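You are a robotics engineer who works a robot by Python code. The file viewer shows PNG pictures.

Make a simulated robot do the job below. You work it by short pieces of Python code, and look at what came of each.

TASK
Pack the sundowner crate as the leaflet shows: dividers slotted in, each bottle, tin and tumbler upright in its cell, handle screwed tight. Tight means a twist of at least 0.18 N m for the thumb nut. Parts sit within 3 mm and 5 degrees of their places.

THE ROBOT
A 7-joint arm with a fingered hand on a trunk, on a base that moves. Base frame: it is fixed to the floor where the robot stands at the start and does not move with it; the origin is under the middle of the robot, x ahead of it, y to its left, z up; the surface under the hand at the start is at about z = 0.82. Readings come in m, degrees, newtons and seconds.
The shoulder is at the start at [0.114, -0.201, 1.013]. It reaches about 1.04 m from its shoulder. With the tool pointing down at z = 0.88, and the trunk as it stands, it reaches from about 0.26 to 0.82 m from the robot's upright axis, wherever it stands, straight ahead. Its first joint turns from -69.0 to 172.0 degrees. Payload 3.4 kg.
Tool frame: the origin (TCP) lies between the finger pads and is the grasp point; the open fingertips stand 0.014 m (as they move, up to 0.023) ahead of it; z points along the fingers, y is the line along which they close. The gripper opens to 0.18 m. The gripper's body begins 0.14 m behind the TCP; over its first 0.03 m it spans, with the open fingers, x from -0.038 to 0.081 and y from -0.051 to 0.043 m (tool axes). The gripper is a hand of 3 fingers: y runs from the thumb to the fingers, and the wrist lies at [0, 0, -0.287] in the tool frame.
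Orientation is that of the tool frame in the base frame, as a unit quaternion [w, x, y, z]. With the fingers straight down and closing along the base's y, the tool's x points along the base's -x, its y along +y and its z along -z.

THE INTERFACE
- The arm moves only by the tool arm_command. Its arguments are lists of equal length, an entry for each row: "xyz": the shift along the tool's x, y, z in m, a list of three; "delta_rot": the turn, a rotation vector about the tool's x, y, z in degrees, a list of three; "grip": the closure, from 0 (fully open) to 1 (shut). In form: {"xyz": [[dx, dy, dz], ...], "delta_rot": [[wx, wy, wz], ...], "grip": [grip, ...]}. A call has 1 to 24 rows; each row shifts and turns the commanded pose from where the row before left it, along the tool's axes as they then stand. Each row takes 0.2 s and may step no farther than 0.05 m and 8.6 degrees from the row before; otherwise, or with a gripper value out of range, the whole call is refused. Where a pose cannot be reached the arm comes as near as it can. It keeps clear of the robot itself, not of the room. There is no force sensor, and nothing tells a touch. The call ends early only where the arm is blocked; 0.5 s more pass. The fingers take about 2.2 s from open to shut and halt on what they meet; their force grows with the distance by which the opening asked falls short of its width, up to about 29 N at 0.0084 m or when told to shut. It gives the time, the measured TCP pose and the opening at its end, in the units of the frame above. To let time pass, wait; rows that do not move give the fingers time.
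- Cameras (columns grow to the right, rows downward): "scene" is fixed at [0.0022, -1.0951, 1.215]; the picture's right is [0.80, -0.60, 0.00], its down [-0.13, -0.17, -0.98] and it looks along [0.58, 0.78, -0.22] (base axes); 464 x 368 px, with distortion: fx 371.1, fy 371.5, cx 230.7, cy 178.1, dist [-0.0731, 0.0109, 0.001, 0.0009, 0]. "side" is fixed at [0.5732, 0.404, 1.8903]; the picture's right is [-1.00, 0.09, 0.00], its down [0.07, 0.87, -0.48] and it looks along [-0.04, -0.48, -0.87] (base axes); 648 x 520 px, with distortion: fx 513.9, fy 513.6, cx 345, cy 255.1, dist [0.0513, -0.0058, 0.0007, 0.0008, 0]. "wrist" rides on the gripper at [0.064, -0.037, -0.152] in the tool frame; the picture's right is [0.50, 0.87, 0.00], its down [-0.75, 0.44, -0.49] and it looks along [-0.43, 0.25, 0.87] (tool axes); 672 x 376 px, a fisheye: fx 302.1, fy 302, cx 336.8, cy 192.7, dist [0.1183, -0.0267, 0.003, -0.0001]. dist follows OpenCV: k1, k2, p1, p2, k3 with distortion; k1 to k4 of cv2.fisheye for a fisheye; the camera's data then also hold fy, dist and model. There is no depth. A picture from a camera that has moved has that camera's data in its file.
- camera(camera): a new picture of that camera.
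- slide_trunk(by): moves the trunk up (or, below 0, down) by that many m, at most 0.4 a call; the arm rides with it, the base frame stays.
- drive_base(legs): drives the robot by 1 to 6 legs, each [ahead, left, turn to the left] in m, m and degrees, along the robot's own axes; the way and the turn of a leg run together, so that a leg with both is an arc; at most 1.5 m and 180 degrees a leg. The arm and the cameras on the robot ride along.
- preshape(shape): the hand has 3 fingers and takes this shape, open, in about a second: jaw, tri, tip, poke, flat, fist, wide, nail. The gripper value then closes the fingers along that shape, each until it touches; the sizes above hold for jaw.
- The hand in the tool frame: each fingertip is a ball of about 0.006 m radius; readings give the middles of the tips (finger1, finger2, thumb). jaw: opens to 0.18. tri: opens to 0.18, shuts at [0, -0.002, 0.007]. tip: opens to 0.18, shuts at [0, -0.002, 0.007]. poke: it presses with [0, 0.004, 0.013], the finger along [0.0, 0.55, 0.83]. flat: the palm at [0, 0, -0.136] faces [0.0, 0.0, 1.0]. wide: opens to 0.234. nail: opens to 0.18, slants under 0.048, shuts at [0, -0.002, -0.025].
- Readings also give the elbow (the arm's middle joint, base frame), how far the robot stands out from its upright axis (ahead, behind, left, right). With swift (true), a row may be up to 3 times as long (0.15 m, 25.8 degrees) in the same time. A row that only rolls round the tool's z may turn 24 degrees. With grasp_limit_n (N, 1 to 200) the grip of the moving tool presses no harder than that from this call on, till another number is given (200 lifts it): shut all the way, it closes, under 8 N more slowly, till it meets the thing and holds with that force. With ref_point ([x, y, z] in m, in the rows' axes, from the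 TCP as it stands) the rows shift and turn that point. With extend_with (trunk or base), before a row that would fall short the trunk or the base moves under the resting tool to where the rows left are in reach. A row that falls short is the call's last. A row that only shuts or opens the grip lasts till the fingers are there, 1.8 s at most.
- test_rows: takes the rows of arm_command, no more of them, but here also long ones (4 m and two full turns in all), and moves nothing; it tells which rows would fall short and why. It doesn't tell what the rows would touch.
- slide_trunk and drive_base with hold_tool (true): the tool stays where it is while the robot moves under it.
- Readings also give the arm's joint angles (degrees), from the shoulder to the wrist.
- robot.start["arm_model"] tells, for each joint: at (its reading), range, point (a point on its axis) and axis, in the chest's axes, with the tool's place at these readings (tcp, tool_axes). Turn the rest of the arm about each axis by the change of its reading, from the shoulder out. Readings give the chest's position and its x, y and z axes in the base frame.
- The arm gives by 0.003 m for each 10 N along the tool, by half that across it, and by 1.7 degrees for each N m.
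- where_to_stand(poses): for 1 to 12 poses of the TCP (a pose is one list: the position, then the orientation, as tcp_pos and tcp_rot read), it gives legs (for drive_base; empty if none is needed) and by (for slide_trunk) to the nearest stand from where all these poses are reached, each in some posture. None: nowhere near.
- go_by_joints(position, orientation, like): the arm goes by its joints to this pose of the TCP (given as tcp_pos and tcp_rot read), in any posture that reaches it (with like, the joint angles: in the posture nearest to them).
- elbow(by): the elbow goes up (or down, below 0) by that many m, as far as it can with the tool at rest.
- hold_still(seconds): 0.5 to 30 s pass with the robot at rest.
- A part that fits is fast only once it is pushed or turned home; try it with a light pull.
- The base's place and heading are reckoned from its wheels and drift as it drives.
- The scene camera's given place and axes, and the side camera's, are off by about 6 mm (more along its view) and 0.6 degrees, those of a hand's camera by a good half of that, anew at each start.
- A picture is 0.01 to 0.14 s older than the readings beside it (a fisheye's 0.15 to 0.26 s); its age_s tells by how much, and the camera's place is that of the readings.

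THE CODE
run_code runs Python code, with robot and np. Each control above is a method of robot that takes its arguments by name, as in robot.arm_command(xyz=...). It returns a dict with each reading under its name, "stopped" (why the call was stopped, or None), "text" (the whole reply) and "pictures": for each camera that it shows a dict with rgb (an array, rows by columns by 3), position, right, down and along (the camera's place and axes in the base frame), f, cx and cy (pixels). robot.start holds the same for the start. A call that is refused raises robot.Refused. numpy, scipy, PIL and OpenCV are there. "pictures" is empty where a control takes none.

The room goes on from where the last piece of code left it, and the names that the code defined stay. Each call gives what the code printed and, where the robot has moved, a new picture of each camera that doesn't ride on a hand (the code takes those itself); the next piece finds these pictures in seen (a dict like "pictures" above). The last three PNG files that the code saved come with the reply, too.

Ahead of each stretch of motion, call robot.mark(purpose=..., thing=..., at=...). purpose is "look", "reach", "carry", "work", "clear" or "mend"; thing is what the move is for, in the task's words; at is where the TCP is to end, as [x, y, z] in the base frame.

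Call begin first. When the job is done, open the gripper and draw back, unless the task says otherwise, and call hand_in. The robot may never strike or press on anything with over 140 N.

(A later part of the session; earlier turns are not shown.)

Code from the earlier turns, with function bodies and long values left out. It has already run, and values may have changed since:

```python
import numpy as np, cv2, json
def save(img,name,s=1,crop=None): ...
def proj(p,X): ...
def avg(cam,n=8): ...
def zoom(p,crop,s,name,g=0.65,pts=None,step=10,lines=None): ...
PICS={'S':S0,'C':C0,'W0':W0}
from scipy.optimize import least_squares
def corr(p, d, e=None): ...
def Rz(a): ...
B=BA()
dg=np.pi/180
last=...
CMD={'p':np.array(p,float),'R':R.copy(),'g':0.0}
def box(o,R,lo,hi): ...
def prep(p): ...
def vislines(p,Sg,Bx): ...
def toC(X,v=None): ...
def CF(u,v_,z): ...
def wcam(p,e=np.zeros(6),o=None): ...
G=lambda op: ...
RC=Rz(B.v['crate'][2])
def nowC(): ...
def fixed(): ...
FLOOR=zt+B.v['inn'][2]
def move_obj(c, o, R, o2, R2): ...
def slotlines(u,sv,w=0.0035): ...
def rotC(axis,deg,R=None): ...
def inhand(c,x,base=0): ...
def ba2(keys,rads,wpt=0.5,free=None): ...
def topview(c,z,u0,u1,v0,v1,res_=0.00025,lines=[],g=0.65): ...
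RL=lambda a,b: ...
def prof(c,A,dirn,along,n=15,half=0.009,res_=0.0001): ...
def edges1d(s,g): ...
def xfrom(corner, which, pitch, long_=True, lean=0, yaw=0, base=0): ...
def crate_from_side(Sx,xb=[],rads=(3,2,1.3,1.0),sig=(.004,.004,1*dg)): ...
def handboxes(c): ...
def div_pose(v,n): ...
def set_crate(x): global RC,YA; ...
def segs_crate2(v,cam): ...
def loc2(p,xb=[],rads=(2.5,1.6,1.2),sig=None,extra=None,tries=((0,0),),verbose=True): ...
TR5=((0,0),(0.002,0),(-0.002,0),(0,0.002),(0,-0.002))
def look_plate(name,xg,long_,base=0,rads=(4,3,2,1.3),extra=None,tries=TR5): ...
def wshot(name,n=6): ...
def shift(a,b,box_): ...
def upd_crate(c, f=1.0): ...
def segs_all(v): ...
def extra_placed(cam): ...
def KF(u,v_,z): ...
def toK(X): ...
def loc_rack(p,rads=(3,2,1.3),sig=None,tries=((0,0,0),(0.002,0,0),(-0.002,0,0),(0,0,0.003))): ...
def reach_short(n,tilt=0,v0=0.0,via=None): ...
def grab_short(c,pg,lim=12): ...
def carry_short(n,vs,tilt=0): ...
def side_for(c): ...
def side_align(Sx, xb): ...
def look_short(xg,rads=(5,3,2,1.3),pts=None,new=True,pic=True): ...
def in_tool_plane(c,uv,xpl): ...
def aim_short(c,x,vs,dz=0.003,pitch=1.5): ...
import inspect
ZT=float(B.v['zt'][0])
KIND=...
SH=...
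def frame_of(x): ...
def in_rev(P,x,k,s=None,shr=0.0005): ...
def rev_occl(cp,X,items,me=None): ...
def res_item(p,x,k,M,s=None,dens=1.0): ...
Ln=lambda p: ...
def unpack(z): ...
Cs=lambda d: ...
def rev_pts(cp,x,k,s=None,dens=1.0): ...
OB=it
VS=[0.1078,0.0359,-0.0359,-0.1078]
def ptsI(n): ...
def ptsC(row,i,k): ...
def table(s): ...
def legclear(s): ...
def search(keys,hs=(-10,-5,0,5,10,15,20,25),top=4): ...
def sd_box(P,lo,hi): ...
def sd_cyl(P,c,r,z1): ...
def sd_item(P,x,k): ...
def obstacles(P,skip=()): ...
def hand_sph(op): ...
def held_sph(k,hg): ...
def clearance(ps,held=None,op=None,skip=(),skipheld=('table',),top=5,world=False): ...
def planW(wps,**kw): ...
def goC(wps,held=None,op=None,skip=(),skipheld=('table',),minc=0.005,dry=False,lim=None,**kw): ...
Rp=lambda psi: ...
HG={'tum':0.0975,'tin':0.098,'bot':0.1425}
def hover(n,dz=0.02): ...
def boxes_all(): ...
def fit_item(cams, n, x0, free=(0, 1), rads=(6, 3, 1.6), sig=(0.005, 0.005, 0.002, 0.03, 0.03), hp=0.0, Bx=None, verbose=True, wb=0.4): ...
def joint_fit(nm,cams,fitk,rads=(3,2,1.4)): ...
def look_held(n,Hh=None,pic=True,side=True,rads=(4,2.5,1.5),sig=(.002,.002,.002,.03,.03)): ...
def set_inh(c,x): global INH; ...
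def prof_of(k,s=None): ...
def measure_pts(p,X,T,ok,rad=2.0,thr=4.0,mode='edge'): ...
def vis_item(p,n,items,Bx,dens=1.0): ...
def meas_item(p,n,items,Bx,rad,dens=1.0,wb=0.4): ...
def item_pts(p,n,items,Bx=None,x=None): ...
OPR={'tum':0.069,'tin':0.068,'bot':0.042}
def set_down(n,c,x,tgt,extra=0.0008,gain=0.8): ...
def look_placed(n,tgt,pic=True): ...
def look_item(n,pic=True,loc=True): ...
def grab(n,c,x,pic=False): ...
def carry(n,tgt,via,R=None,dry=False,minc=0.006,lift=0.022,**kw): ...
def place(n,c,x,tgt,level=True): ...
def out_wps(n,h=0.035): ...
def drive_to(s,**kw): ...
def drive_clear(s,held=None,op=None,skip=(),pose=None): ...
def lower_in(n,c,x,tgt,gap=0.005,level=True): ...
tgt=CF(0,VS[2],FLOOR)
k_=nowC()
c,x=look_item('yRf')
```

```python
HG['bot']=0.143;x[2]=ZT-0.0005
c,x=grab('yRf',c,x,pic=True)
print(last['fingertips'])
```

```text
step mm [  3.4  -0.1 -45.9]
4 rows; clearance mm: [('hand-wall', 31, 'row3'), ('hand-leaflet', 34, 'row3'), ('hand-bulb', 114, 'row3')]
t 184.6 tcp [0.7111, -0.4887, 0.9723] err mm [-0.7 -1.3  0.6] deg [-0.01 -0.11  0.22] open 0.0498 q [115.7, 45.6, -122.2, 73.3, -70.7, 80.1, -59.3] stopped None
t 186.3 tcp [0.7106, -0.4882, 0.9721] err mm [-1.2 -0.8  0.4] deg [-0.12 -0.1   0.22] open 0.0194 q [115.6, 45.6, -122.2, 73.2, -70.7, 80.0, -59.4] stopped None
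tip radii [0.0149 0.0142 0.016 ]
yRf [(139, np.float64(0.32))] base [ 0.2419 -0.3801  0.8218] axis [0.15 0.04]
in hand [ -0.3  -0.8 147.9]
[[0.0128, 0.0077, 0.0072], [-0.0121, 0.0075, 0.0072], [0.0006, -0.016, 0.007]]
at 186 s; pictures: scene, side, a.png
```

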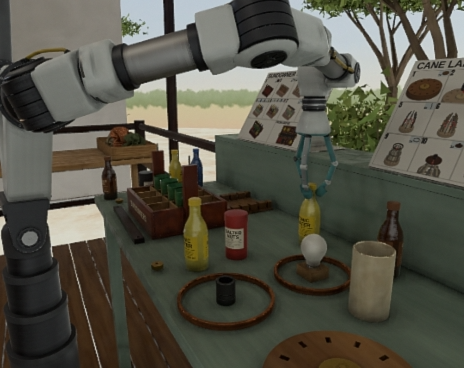

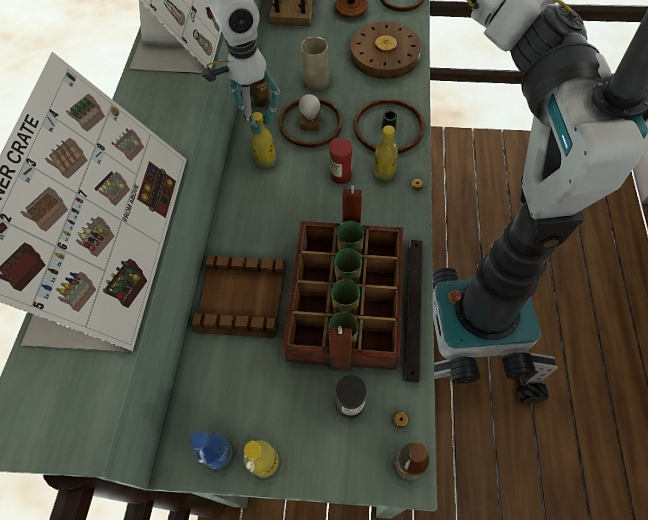

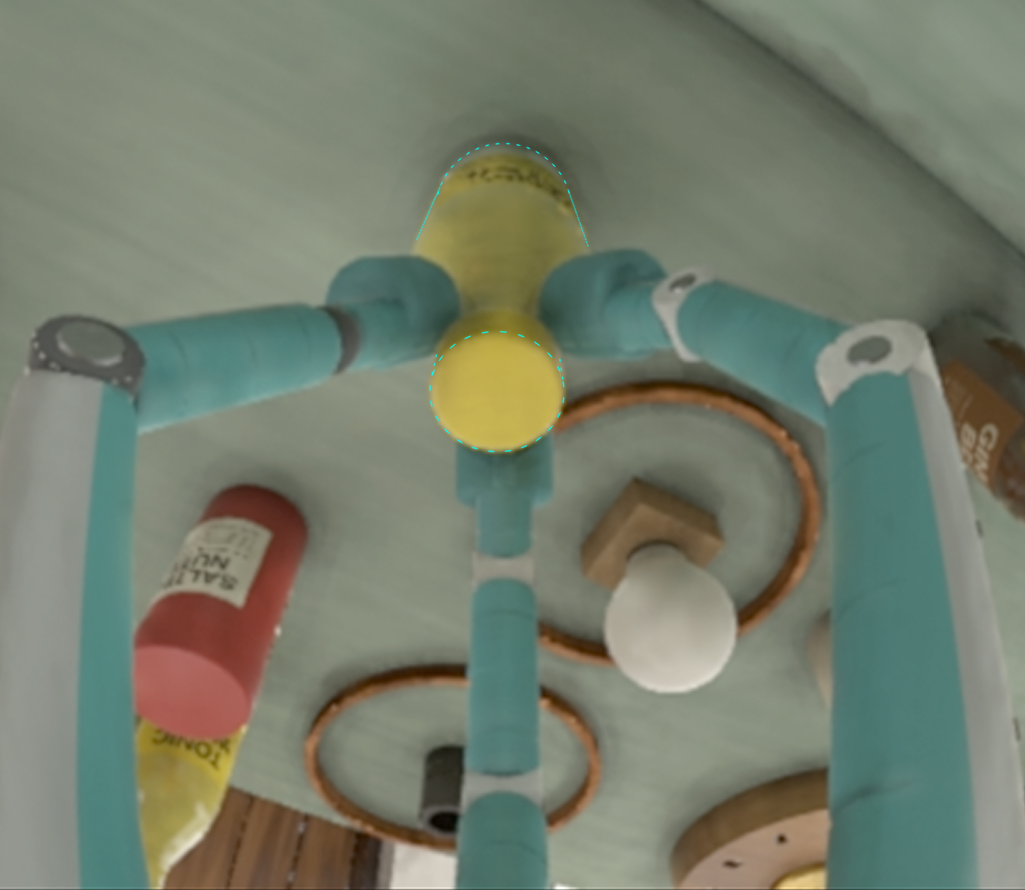

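```python
US={'back':0.0718,'mid':0.0,'front':-0.0718};INH=(INH[0]+[0,0,0.001],INH[1])
tgt=CF(US['back'],VS[0],FLOOR)
carry('yRf',tgt,[(CF(0.235,-0.36,1.06),None,None,0.028),(CF(0.15,-0.18,1.078),),(CF(0.105,0.03,1.078),),(CF(0.075,0.104,1.074),None,None,0.02)])
print(last['fingertips'])
c,x=look_held('yRf',sig=(.0015,.0015,.0015,.03,.03))
```

```text
22 rows; clearance mm: [('load-crate', 11, 'row21'), ('load-tLf', 17, 'row21'), ('load-post', 38, 'row21'), ('hand-wall', 38, 'row0'), ('load-tLn', 39, 'row18')]
t 191.4 tcp [0.6208, 0.0221, 1.0586] err mm [-0.3  0.2 -0. ] deg [0.04 0.46 0.22] open 0.0195 q [118.1, -8.8, -112.8, 56.4, -54.4, 83.7, -22.8] stopped None
[[0.0124, 0.0066, 0.0072], [-0.0135, 0.007, 0.0067], [0.0006, -0.016, 0.007]]
loc n 328 score 229 rms 0.36 e(crate) mm [ 0.6 -0.2 -0.2] deg [ 0.12  0.18 -0.04]
yRf [(134, np.float64(0.26))] base [0.0718 0.109  0.9108] axis [ 0.67 -0.32]
tcp [0.0723 0.1068 1.0571] in hand [  0.8  -1.9 146.2] was [ -0.3  -0.8 148.9]
at 191 s; pictures: scene, side, a.png
```

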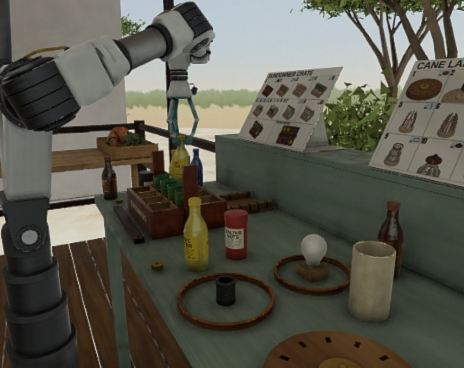

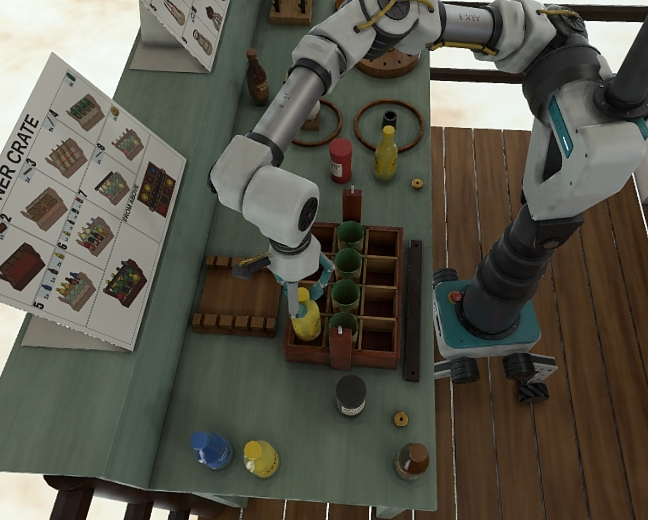

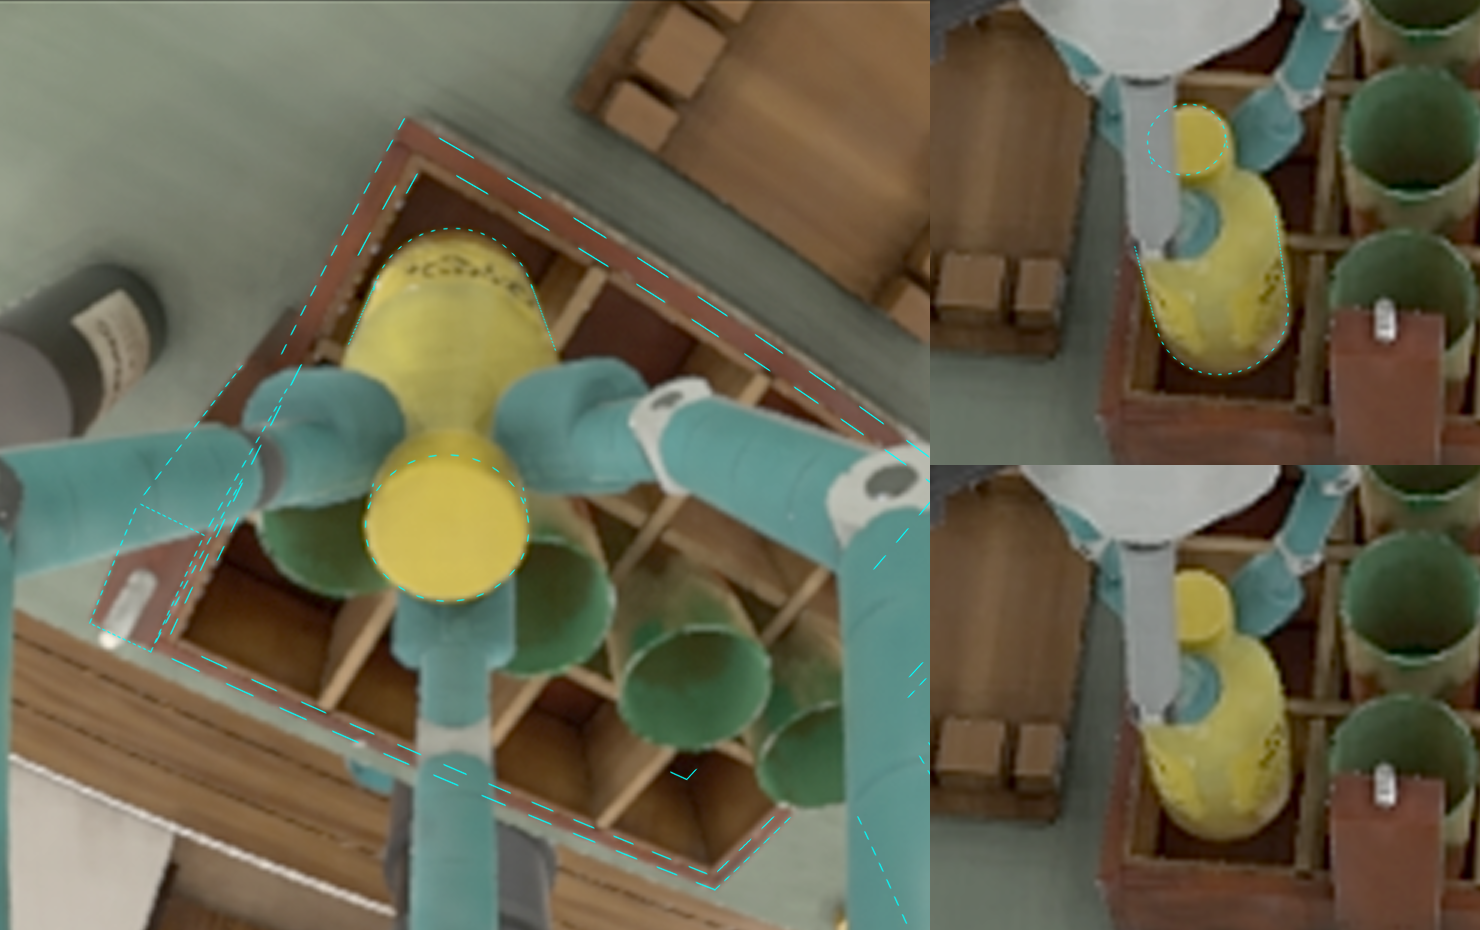

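```python
cB=prep(wcam(PICS['W15']));cA=prep(wcam(PICS['W14']));print(cA['tcp'],cB['tcp'])
z=np.r_[OB['yRf'][:2]+[0.002,-0.001],OB['yRf'][:2]+[0.002,-0.001],SH['bot'][[1,5]]];z0=z.copy()
def shb(z):s=SH['bot'].copy();s[[1,5]]=z[4:];return s
obs=[(cA,0),(cB,2)]
for rad in(3.5,2,1.4,1.3):
    Ms=[meas_item(p,'yRf',{**OB,'yRf':np.r_[z[j:j+2],ZT-0.001,0,0]},None,rad,dens=2) for p,j in obs]
    f=lambda z:np.r_[np.concatenate([res_item(p,np.r_[z[j:j+2],ZT-0.001,0,0],'bot',M,shb(z),2) for (p,j),M in zip(obs,Ms)])/0.5,(z-z0)/0.003]
    z=least_squares(f,z,x_scale=0.001,loss='soft_l1').x;SH['bot']=shb(z)
print(SH['bot'],f(z).std());xB=np.r_[z[2:4],ZT-0.001,0,0];set_inh(cB,xB);print(INH[0])
def look_held(n,pic=True,side=True,rads=(4,2.5,1.5),sig=(.0015,.0015,.0006,.025,.025),new=True):
    k=KIND[n];Wn=wshot('W16') if new else PICS['W16'];c0=wcam(Wn);o=c0['tcp']+c0['R']@INH[0];Rr=c0['R']@INH[1];pr=np.array(prof_of(k)[0]);r_=pr[:,1].max()+0.002
    xb=item_boxes(o,Rr,k)+sum([item_boxes(OB[m][:3],RC,KIND[m]) for m in OB if m!=n],[])
    c=loc2(Wn,xb,tries=TR5,extra=extra_placed);a=(c['R']@INH[1])[:,2];x0=np.r_[c['tcp']+c['R']@INH[0],-a[1],a[0]]
    x=fit_item([c],n,x0,free=(0,1,2,3,4),rads=rads,sig=sig,hp=HG[k])
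    if side:
        Sx=side_align(side_for(c),xb);x1=x
        x=fit_item([c,Sx],n,np.r_[x1[:2],x0[2],x1[3:]],free=(0,1,2,3,4),rads=(2,1.5),sig=sig,hp=HG[k])
    print('tcp',toC(c['tcp']).round(4),'in hand',(c['R'].T@(x[:3]-c['tcp'])*1e3).round(1),'was',(INH[0]*1e3).round(1))
    if pic:
        Sc,Bc=segs_all(B.v);a=zoom(c,(180,0,490,310),3,'a.png',step=0,lines=item_pts(c,n,OB,Bc,x)+vislines(c,Sc,Bc+xb))
        if side:
            u_,v_=proj(Sx,x[:3]+[0,0,0.07])[0];cr=(int(u_)-55,int(v_)-50,int(u_)+55,int(v_)+43);b=zoom(Sx,cr,5,'a.png',step=0,lines=item_pts(Sx,n,OB,Bc,x));b2=zoom(Sx,cr,5,'a.png',step=0);save(np.hstack([a,np.vstack([b,b2])]),'a.png')
    return c,x
def item_boxes(o,R,k):
    out=[];parts=[(0.029,0,SH[k][0])] if k!='bot' else [(0.028,0,0.11),(0.021,0.11,0.13),(0.0145,0.13,0.163)]
    for r_,z0,z1 in parts:
        for a in(0,30,60):out.append(box(o,R@Rz(a*dg),[-r_*0.76,-r_*0.76,z0],[r_*0.76,r_*0.76,z1]))
    return out
c,x=look_held('yRf',new=False)
```

```text
[ 0.71   -0.4888  1.0166] [ 0.7128 -0.4884  0.9697]
[0.1622 0.0268 0.092  0.135  0.0119 0.0134 0.015 ] 0.6951144395807133
[-0.0001 -0.0008  0.1483]
loc n 424 score 272 rms 0.38 e(crate) mm [ 0.6 -0.  -0.4] deg [ 0.11  0.19 -0.  ]
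yRf [(138, np.float64(0.34))] base [0.072  0.1094 0.9095] axis [ 0.2  -0.59]
side nudge mm [-0.  -0.1] 0.01 393
yRf [(137, np.float64(0.38)), (58, np.float64(0.39))] base [0.0716 0.1092 0.9094] axis [ 0.34 -0.53]
tcp [0.0723 0.107  1.0569] in hand [  0.6  -1.9 147.5] was [ -0.1  -0.8 148.3]
at 191 s; pictures: a.png
```

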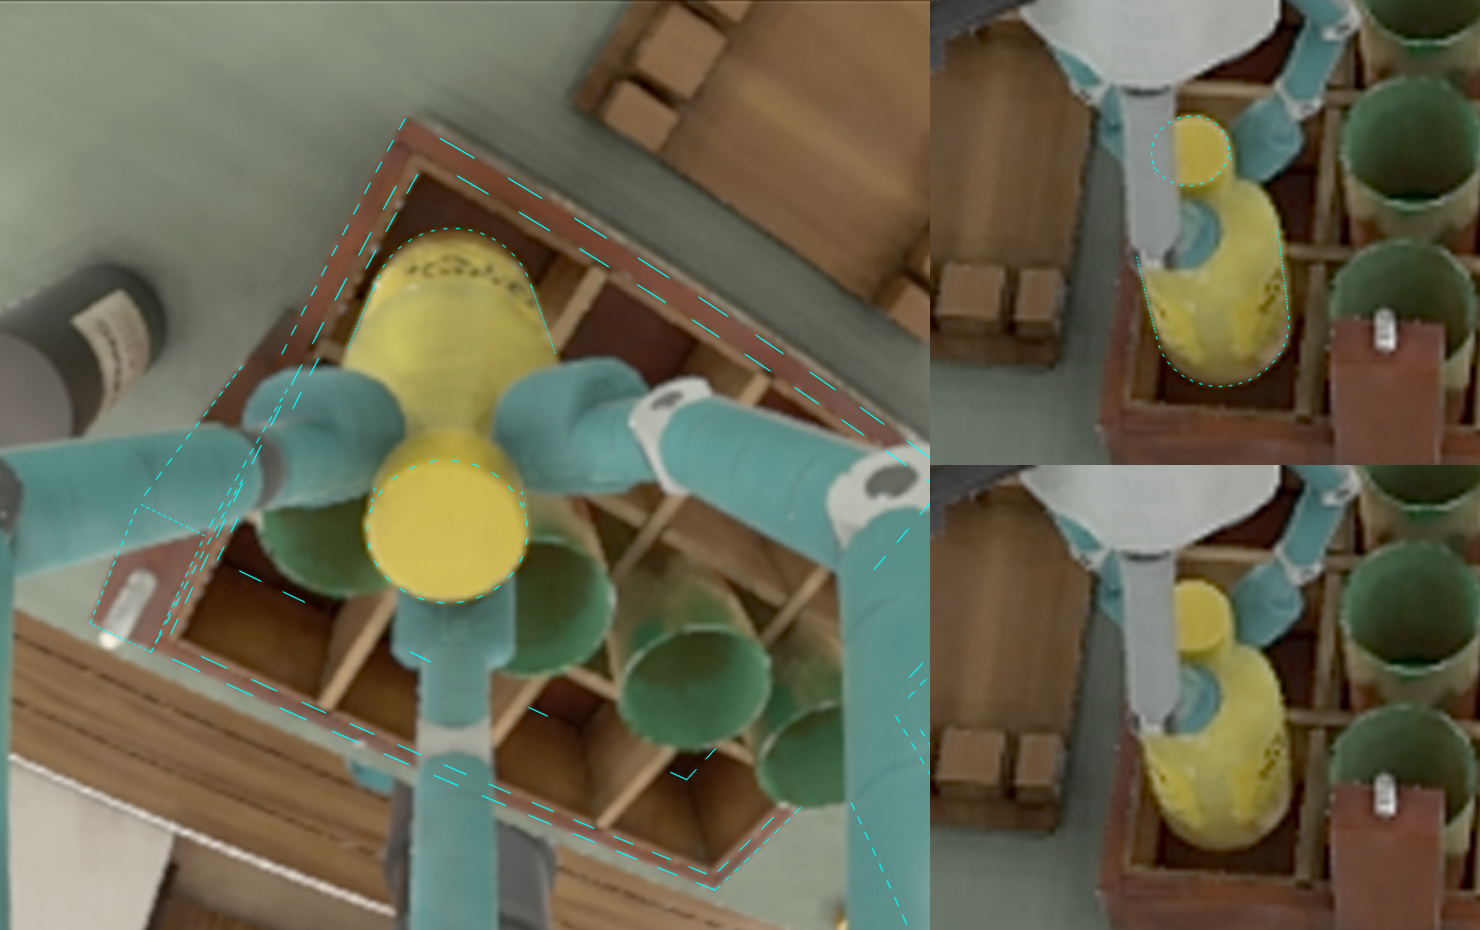

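```python
def keepz(c,x):
    z0=(c['tcp']+c['R']@INH[0])[2];x=x.copy()
    if abs(x[2]-z0)<0.002:x[2]=z0
    return x
def place(n,c,x,tgt,level=True):
    lower_in(n,c,keepz(c,x),tgt,level=level);c,x=look_held(n,side=False);x=keepz(c,x);d=RC.T@(tgt-x[:3]);print('to go mm',(d*1e3).round(1))
    if np.hypot(*d[:2])>0.0028 or not -0.009<d[2]<-0.001:print('CHECK');return c,x
    return set_down(n,c,x,tgt,extra=0.0004)
def look_placed(n,tgt,pic=True):
    k=KIND[n];OB[n]=np.r_[tgt,0,0];Wn=wshot('W17');xb=sum([item_boxes(OB[m][:3],RC,KIND[m]) for m in OB],[])
    c=loc2(Wn,xb,tries=TR5,extra=extra_placed);x=fit_item([c],n,OB[n],free=(0,1,2),rads=(5,2.5,1.5),sig=(.004,.004,.0005,1,1),hp=0.1)
    print('off centre mm',(RC.T@(x[:3]-tgt)*1e3).round(1),'tcp rel',(RC.T@(c['tcp']-x[:3])*1e3).round(1));OB[n][:2]=x[:2]
    if pic:
        Sc,Bc=segs_all(B.v);zoom(c,(180,0,490,310),3,'a.png',step=0,lines=item_pts(c,n,OB,Bc,x)+vislines(c,Sc,Bc+xb))
    return c,x
OPR['bot']=0.045
c,x=place('yRf',c,x,tgt)
```

```text
6 rows; clearance mm: [('hand-post', 45, 'row5'), ('hand-tLf', 46, 'row5'), ('hand-stud', 61, 'row4')]
t 193.1 tcp [0.6198, 0.0206, 0.985] err mm [-1.3  0.1 -1.1] deg [0.03 0.34 0.33] open 0.0194 q [112.9, -8.5, -115.1, 59.8, -58.2, 77.6, -20.6] stopped None
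loc n 504 score 288 rms 0.41 e(crate) mm [ 0.2 -0.1  0. ] deg [-0.04 -0.13 -0.04]
yRf [(124, np.float64(0.21))] base [0.0723 0.1087 0.8365] axis [-0.66 -0.68]
tcp [0.0708 0.1061 0.9847] in hand [  2.   -2.5 148.2] was [  0.6  -1.9 148.3]
to go mm [-0.5 -0.9 -5.3]
t 194.3 tcp [0.6208, 0.0198, 0.9813] err mm [ 0.2 -0.1  0.9] deg [0.14 0.33 0.22] open 0.0194 q [112.6, -8.3, -115.2, 60.1, -58.4, 77.2, -20.5] stopped None
t 195.5 tcp [0.6195, 0.0197, 0.9801] err mm [-1.1 -0.2 -0.3] deg [0.03 0.34 0.22] open 0.046 q [112.4, -8.4, -115.3, 59.9, -58.5, 77.1, -20.6] stopped None
loc n 504 score 286 rms 0.39 e(crate) mm [ 1.1 -1.2 -1.2] deg [ 0.05 -0.03  0.05]
yRf [(162, np.float64(0.29))] base [0.0718 0.1076 0.8351] axis [0. 0.]
off centre mm [ 0.  -0.2  4.1] tcp rel [ -0.7  -2.7 143.2]
at 196 s; pictures: scene, side, a.png
```

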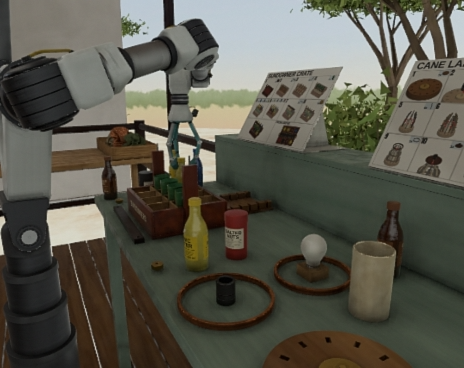

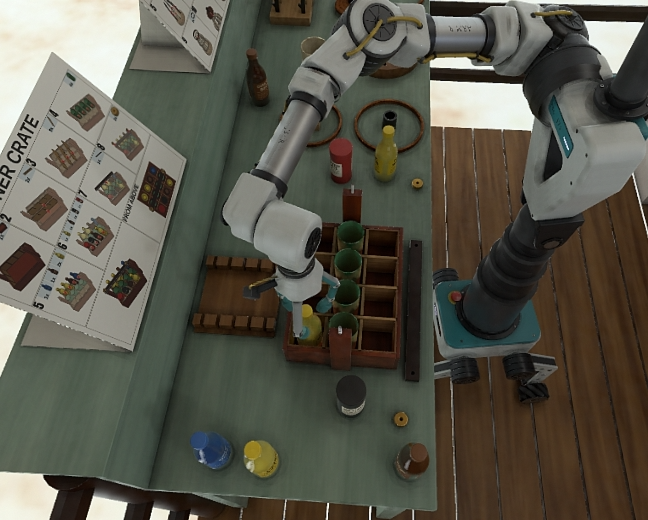

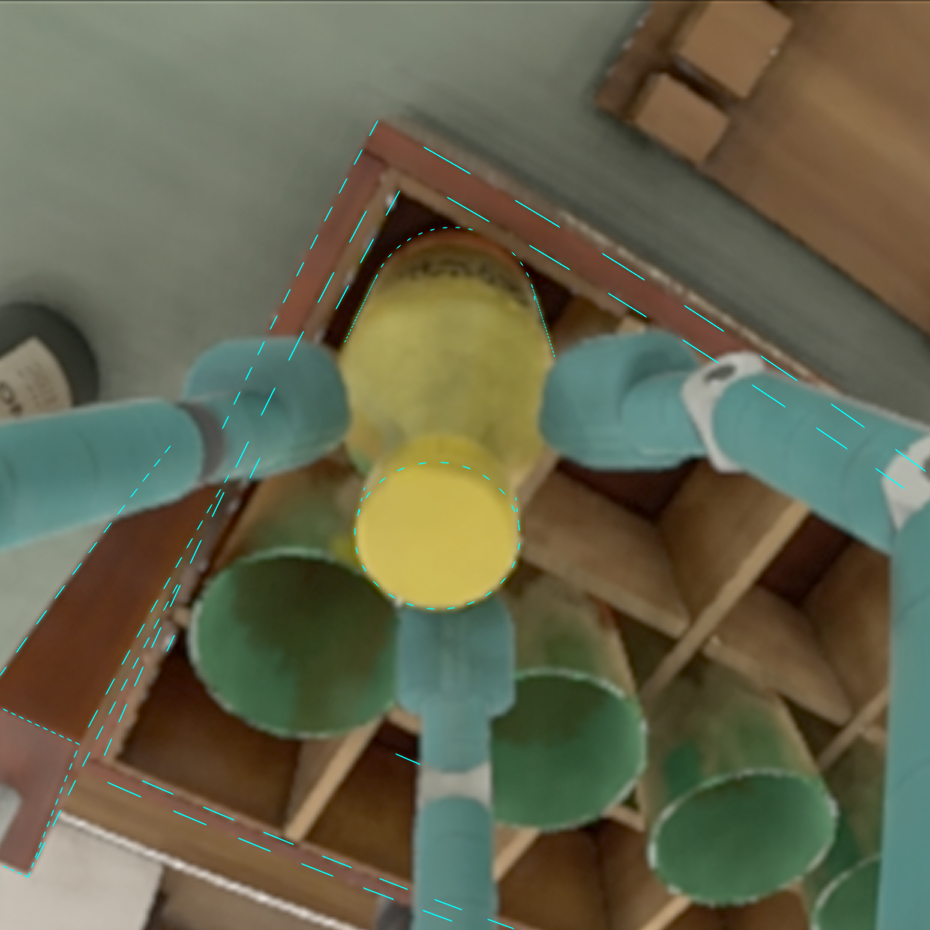

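```python
x=fit_item([c],'yRf',OB['yRf'],free=(0,1),rads=(4,2.5,1.5),sig=(.004,.004,.0005,1,1),hp=0.1);OB['yRf'][:2]=x[:2]
src=inspect.getsource(look_placed).replace('free=(0,1,2)','free=(0,1)');exec(src)
robot.mark(purpose='reach',thing='bottle',at=[float(a) for a in np.r_[OB['yRn'][:2],0.971]])
k_=nowC()
goC([(CF(k_[0],k_[1]+0.001,k_[2]+0.04),None,None,0.014),(CF(0.055,0.07,1.05),),(CF(-0.04,-0.09,1.085),None,G(0.05)),(CF(-0.07,-0.25,1.08),),(hover('yRn',0.045),Rp(-90)),(hover('yRn'),None,None,0.012)],vstart=0.006,minc=0.003,dgmax=0.05)
c,x=look_item('yRn')
def check_side(ns,crop=(275,205,415,375),scene=False):
    xb=sum([item_boxes(OB[m][:3],RC,KIND[m]) for m in OB],[]);Sx=side_align(side_for(c),xb);L=[]
    for n in ns:
        x_=fit_item([Sx],n,OB[n],free=(0,1),rads=(3,2,1.4),sig=(.004,.004,.0005,1,1),hp=0.1);L+=item_pts(Sx,n,OB,boxes_all(),x_)
    zoom(Sx,crop,6,'b.png',step=0,lines=L);return Sx
Sx=check_side(['tLf','tLn','tRn','tRf','yRf'])
```

```text
yRf [(147, np.float64(0.36))] base [0.072  0.1077 0.8311] axis [0. 0.]
20 rows; clearance mm: [('hand-yRf', 7, 'row0'), ('hand-yRn', 25, 'row19'), ('hand-stud', 30, 'row10'), ('hand-tLf', 39, 'row0'), ('hand-post', 44, 'row1')]
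t 200.0 tcp [0.4038, -0.4185, 1.0174] err mm [-1.3  0.1 -0.2] deg [-0.24 -0.1   0.22] open 0.0502 q [134.0, 68.7, -119.9, 132.8, -74.1, 87.6, -20.9] stopped None
loc n 81 score 67 rms 0.24 e(crate) mm [-0.2 -1.2  0.1] deg [ 0.17 -0.04 -0.19]
yRn [(169, np.float64(0.43))] base [-0.0697 -0.3622  0.8221] axis [0. 0.]
shift from earlier estimate mm [ 0.7 -0.5 -0.3] tcp rel mm [ -1.7  -0.1 195.7]
side nudge mm [ 0.  -0.1] -0.0 530
tLf [(66, np.float64(0.4))] base [-0.0013  0.1097  0.8311] axis [0. 0.]
tLn [(94, np.float64(0.34))] base [-0.0001  0.0369  0.8311] axis [0. 0.]
tRn [(86, np.float64(0.35))] base [ 0.     -0.0365  0.8311] axis [0. 0.]
tRf [(74, np.float64(0.4))] base [-0.0003 -0.1067  0.8311] axis [0. 0.]
yRf [(83, np.float64(0.28))] base [0.0707 0.1059 0.8311] axis [0. 0.]
at 200 s; pictures: scene, side, a.png, b.png
```

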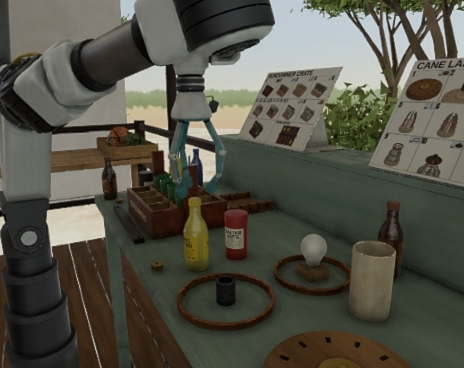

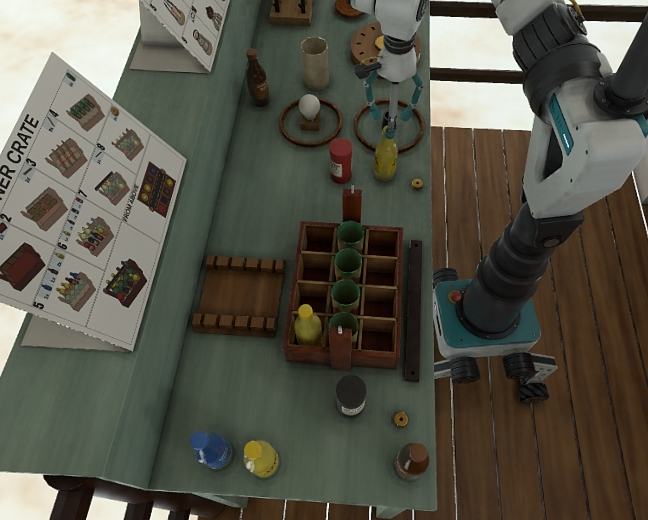

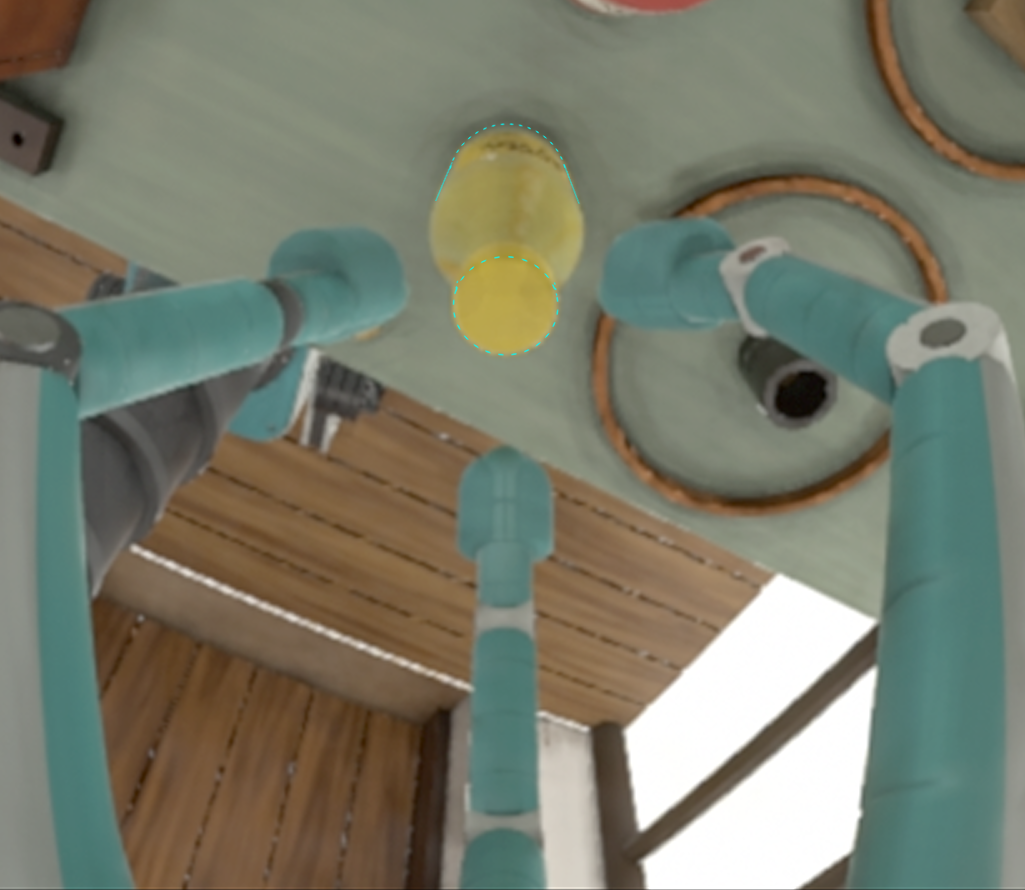

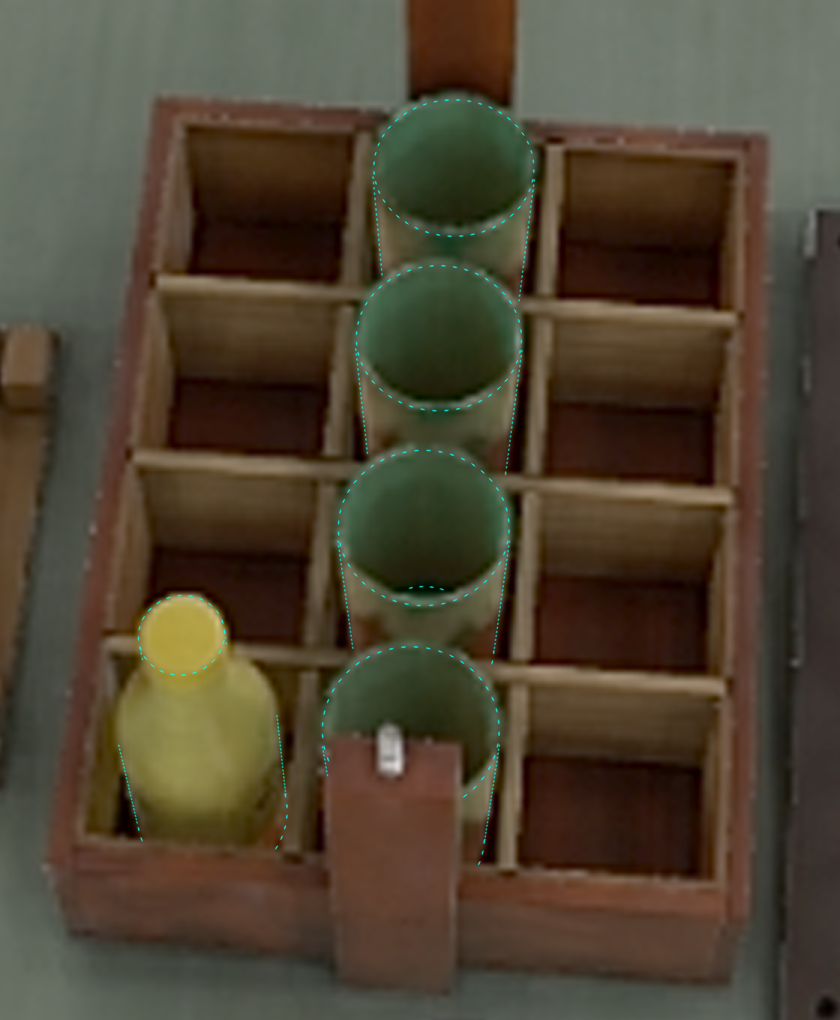

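```python
c,x=grab('yRn',c,x)
tgt=CF(US['back'],VS[1],FLOOR)
carry('yRn',tgt,[(CF(-0.066,-0.355,1.085),None,None,0.028),(CF(0.085,-0.235,1.095),),(CF(0.105,-0.08,1.082),),(CF(0.076,0.031,1.075),None,None,0.02)])
c,x=look_held('yRn')
```

```text
step mm [  1.7   0.1 -46.9]
4 rows; clearance mm: [('hand-red', 61, 'row3'), ('hand-post', 128, 'row3'), ('hand-table', 135, 'row3')]
t 201.6 tcp [0.405, -0.4194, 0.9715] err mm [-1.8 -0.6  0.8] deg [-0.12 -0.1   0.22] open 0.0502 q [131.0, 68.6, -124.4, 133.9, -79.9, 82.5, -20.2] stopped None
t 203.2 tcp [0.405, -0.4192, 0.9711] err mm [-1.8 -0.4  0.4] deg [-0.24 -0.1   0.22] open 0.0211 q [130.9, 68.5, -124.4, 133.9, -79.9, 82.4, -20.1] stopped None
tip radii [0.0153 0.0155 0.0162]
yRn [(140, np.float64(0.37))] base [-0.0703 -0.3623  0.8234] axis [0.22 0.28]
in hand [ -0.2   0.  146.8]
23 rows; clearance mm: [('load-crate', 11, 'row22'), ('load-red', 14, 'row7'), ('load-tLn', 15, 'row22'), ('load-yRf', 18, 'row22'), ('load-tRn', 34, 'row18')]
t 208.3 tcp [0.6078, -0.0505, 1.0552] err mm [-1.7 -1.4 -1.4] deg [-0.24 -0.1   0.22] open 0.0202 q [119.1, 2.7, -110.8, 71.4, -59.2, 81.9, -19.3] stopped None
loc n 579 score 380 rms 0.38 e(crate) mm [ 0.6 -0.   1. ] deg [-0.06 -0.09  0.01]
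yRn [(136, np.float64(0.32))] base [0.0739 0.0363 0.9103] axis [-0.28 -0.82]
side nudge mm [ 0.  -0.1] 0.01 407
yRn [(134, np.float64(0.32)), (63, np.float64(0.39))] base [0.0733 0.036  0.91  ] axis [-0.08 -0.73]
tcp [0.0719 0.0347 1.0566] in hand [  1.2  -2.  146.5] was [ -0.2   0.  146.8]
at 208 s; pictures: scene, side, a.png
```

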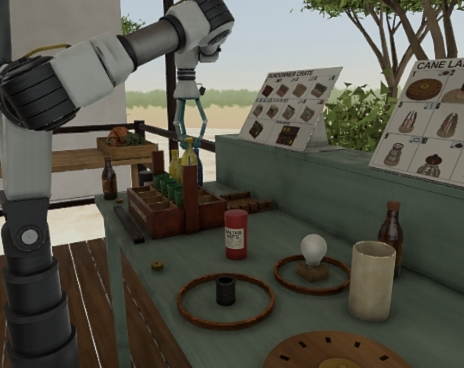

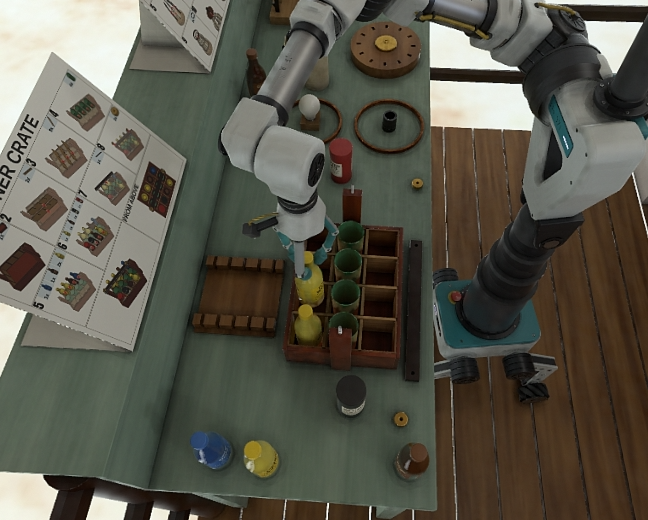

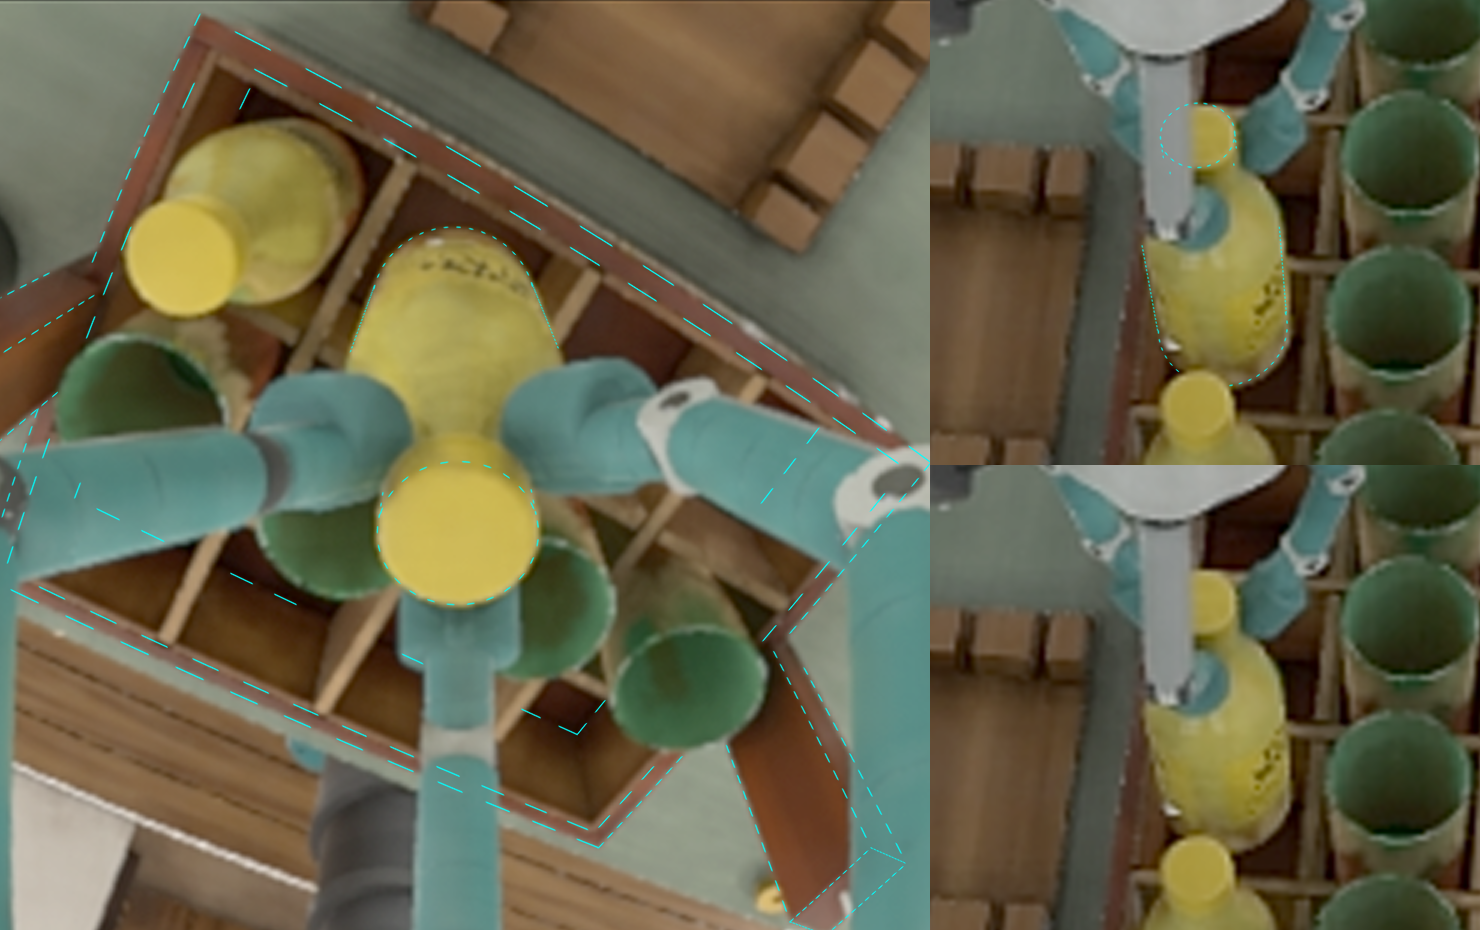

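```python
OB['yRn']=x.copy()
x_=fit_item([c],'yRf',OB['yRf'],free=(0,1),rads=(4,2.5,1.5),sig=(.004,.004,.0005,1,1),hp=0.1)
x_=fit_item([c,Sx],'yRf',x_,free=(0,1,2),rads=(2.5,1.5),sig=(.004,.004,.004,1,1),hp=0.1)
INH=(INH[0]+[0,0,0.0007],INH[1])
c,x=place('yRn',c,x,tgt)
```

```text
yRf [(188, np.float64(0.71))] base [0.0703 0.1068 0.8311] axis [0. 0.]
yRf [(188, np.float64(0.44)), (84, np.float64(0.43))] base [0.071  0.1063 0.8354] axis [0. 0.]
6 rows; clearance mm: [('hand-yRf', 21, 'row5'), ('hand-tLn', 42, 'row5'), ('hand-tRn', 62, 'row5')]
t 210.0 tcp [0.6086, -0.049, 0.9825] err mm [ 0.6 -0.  -1.2] deg [-0.24 -0.1   0.22] open 0.0206 q [114.3, 2.3, -114.2, 74.0, -62.5, 75.4, -17.3] stopped None
loc n 672 score 364 rms 0.46 e(crate) mm [ 0.4 -1.1  1.4] deg [-0.07 -0.08  0.02]
yRn [(131, np.float64(0.37))] base [0.073  0.0368 0.8369] axis [-0.95 -0.98]
tcp [0.0699 0.0351 0.9836] in hand [  2.9  -2.1 146.7] was [  1.2  -2.  147.5]
to go mm [-1.2 -0.9 -5. ]
t 210.9 tcp [0.6056, -0.0493, 0.9803] err mm [-1.3  0.2  2.1] deg [-0.12 -0.1   0.22] open 0.0207 q [114.1, 2.3, -114.2, 74.3, -62.8, 75.1, -17.0] stopped None
t 212.2 tcp [0.6056, -0.0497, 0.9768] err mm [-1.3 -0.2 -1.4] deg [-0.24 -0.1   0.22] open 0.046 q [113.9, 2.4, -114.4, 74.4, -62.9, 74.9, -17.0] stopped None
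loc n 638 score 355 rms 0.46 e(crate) mm [-0.5  0.5 -1.8] deg [ 0.06 -0.07 -0.04]
yRn [(155, np.float64(0.33))] base [0.0711 0.0358 0.8311] axis [0. 0.]
off centre mm [-0.7 -0.1  0. ] tcp rel [ -2.   -1.7 145.1]
at 212 s; pictures: scene, side, a.png
```

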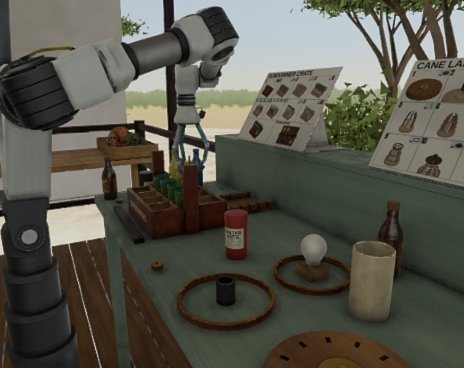

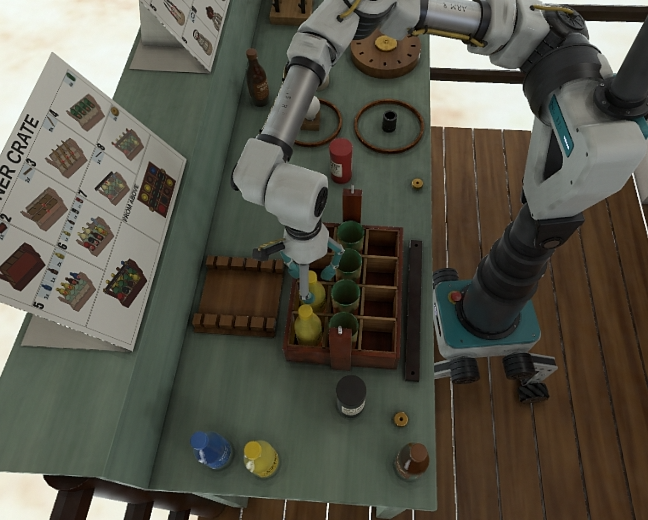

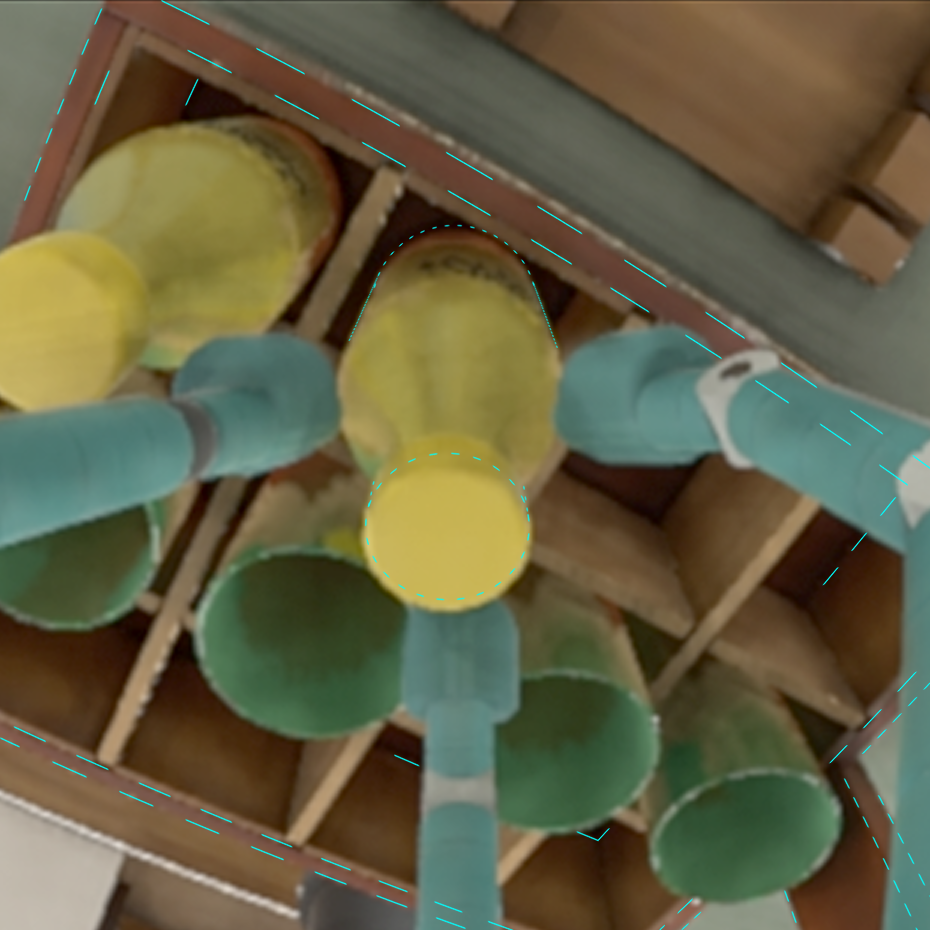

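```python
xb=sum([item_boxes(OB[m][:3],RC,KIND[m]) for m in OB],[]);Sx2=side_align(side_for(c),xb)
joint_fit(['yRf','yRn'],[c,Sx2],['bot'],rads=(4,2.5,1.5))
Cn=prep(corr(avg('scene'),B.v['dC']));Sc,Bc=segs_all(B.v)
a=zoom(Cn,(145,130,230,240),8,'a.png',step=0,lines=sum([item_pts(Cn,n,OB,Bc) for n in ['yRf','yRn','tRf','tRn','tLn']],[])+vislines(Cn,Sc,Bc))
b=zoom(c,(150,20,443,313),3,'a.png',step=0,lines=sum([item_pts(c,n,OB,Bc) for n in ['yRf','yRn','tRf','tRn','tLn','tLf']],[]))
save(np.hstack([a[:879],b[:879]]),'a.png')
```

```text
side nudge mm [-0.  -0.1] 0.01 414
{'bot': array([0.1634, 0.0273, 0.092 , 0.135 , 0.0132, 0.0137, 0.015 ])} 0.6278633746859795
yRf [0.0704 0.107  0.8311] moved mm [-1.6 -0.7  0. ]
yRn [0.0699 0.0352 0.8311] moved mm [-1.2 -0.6  0. ]
at 212 s; pictures: a.png
```

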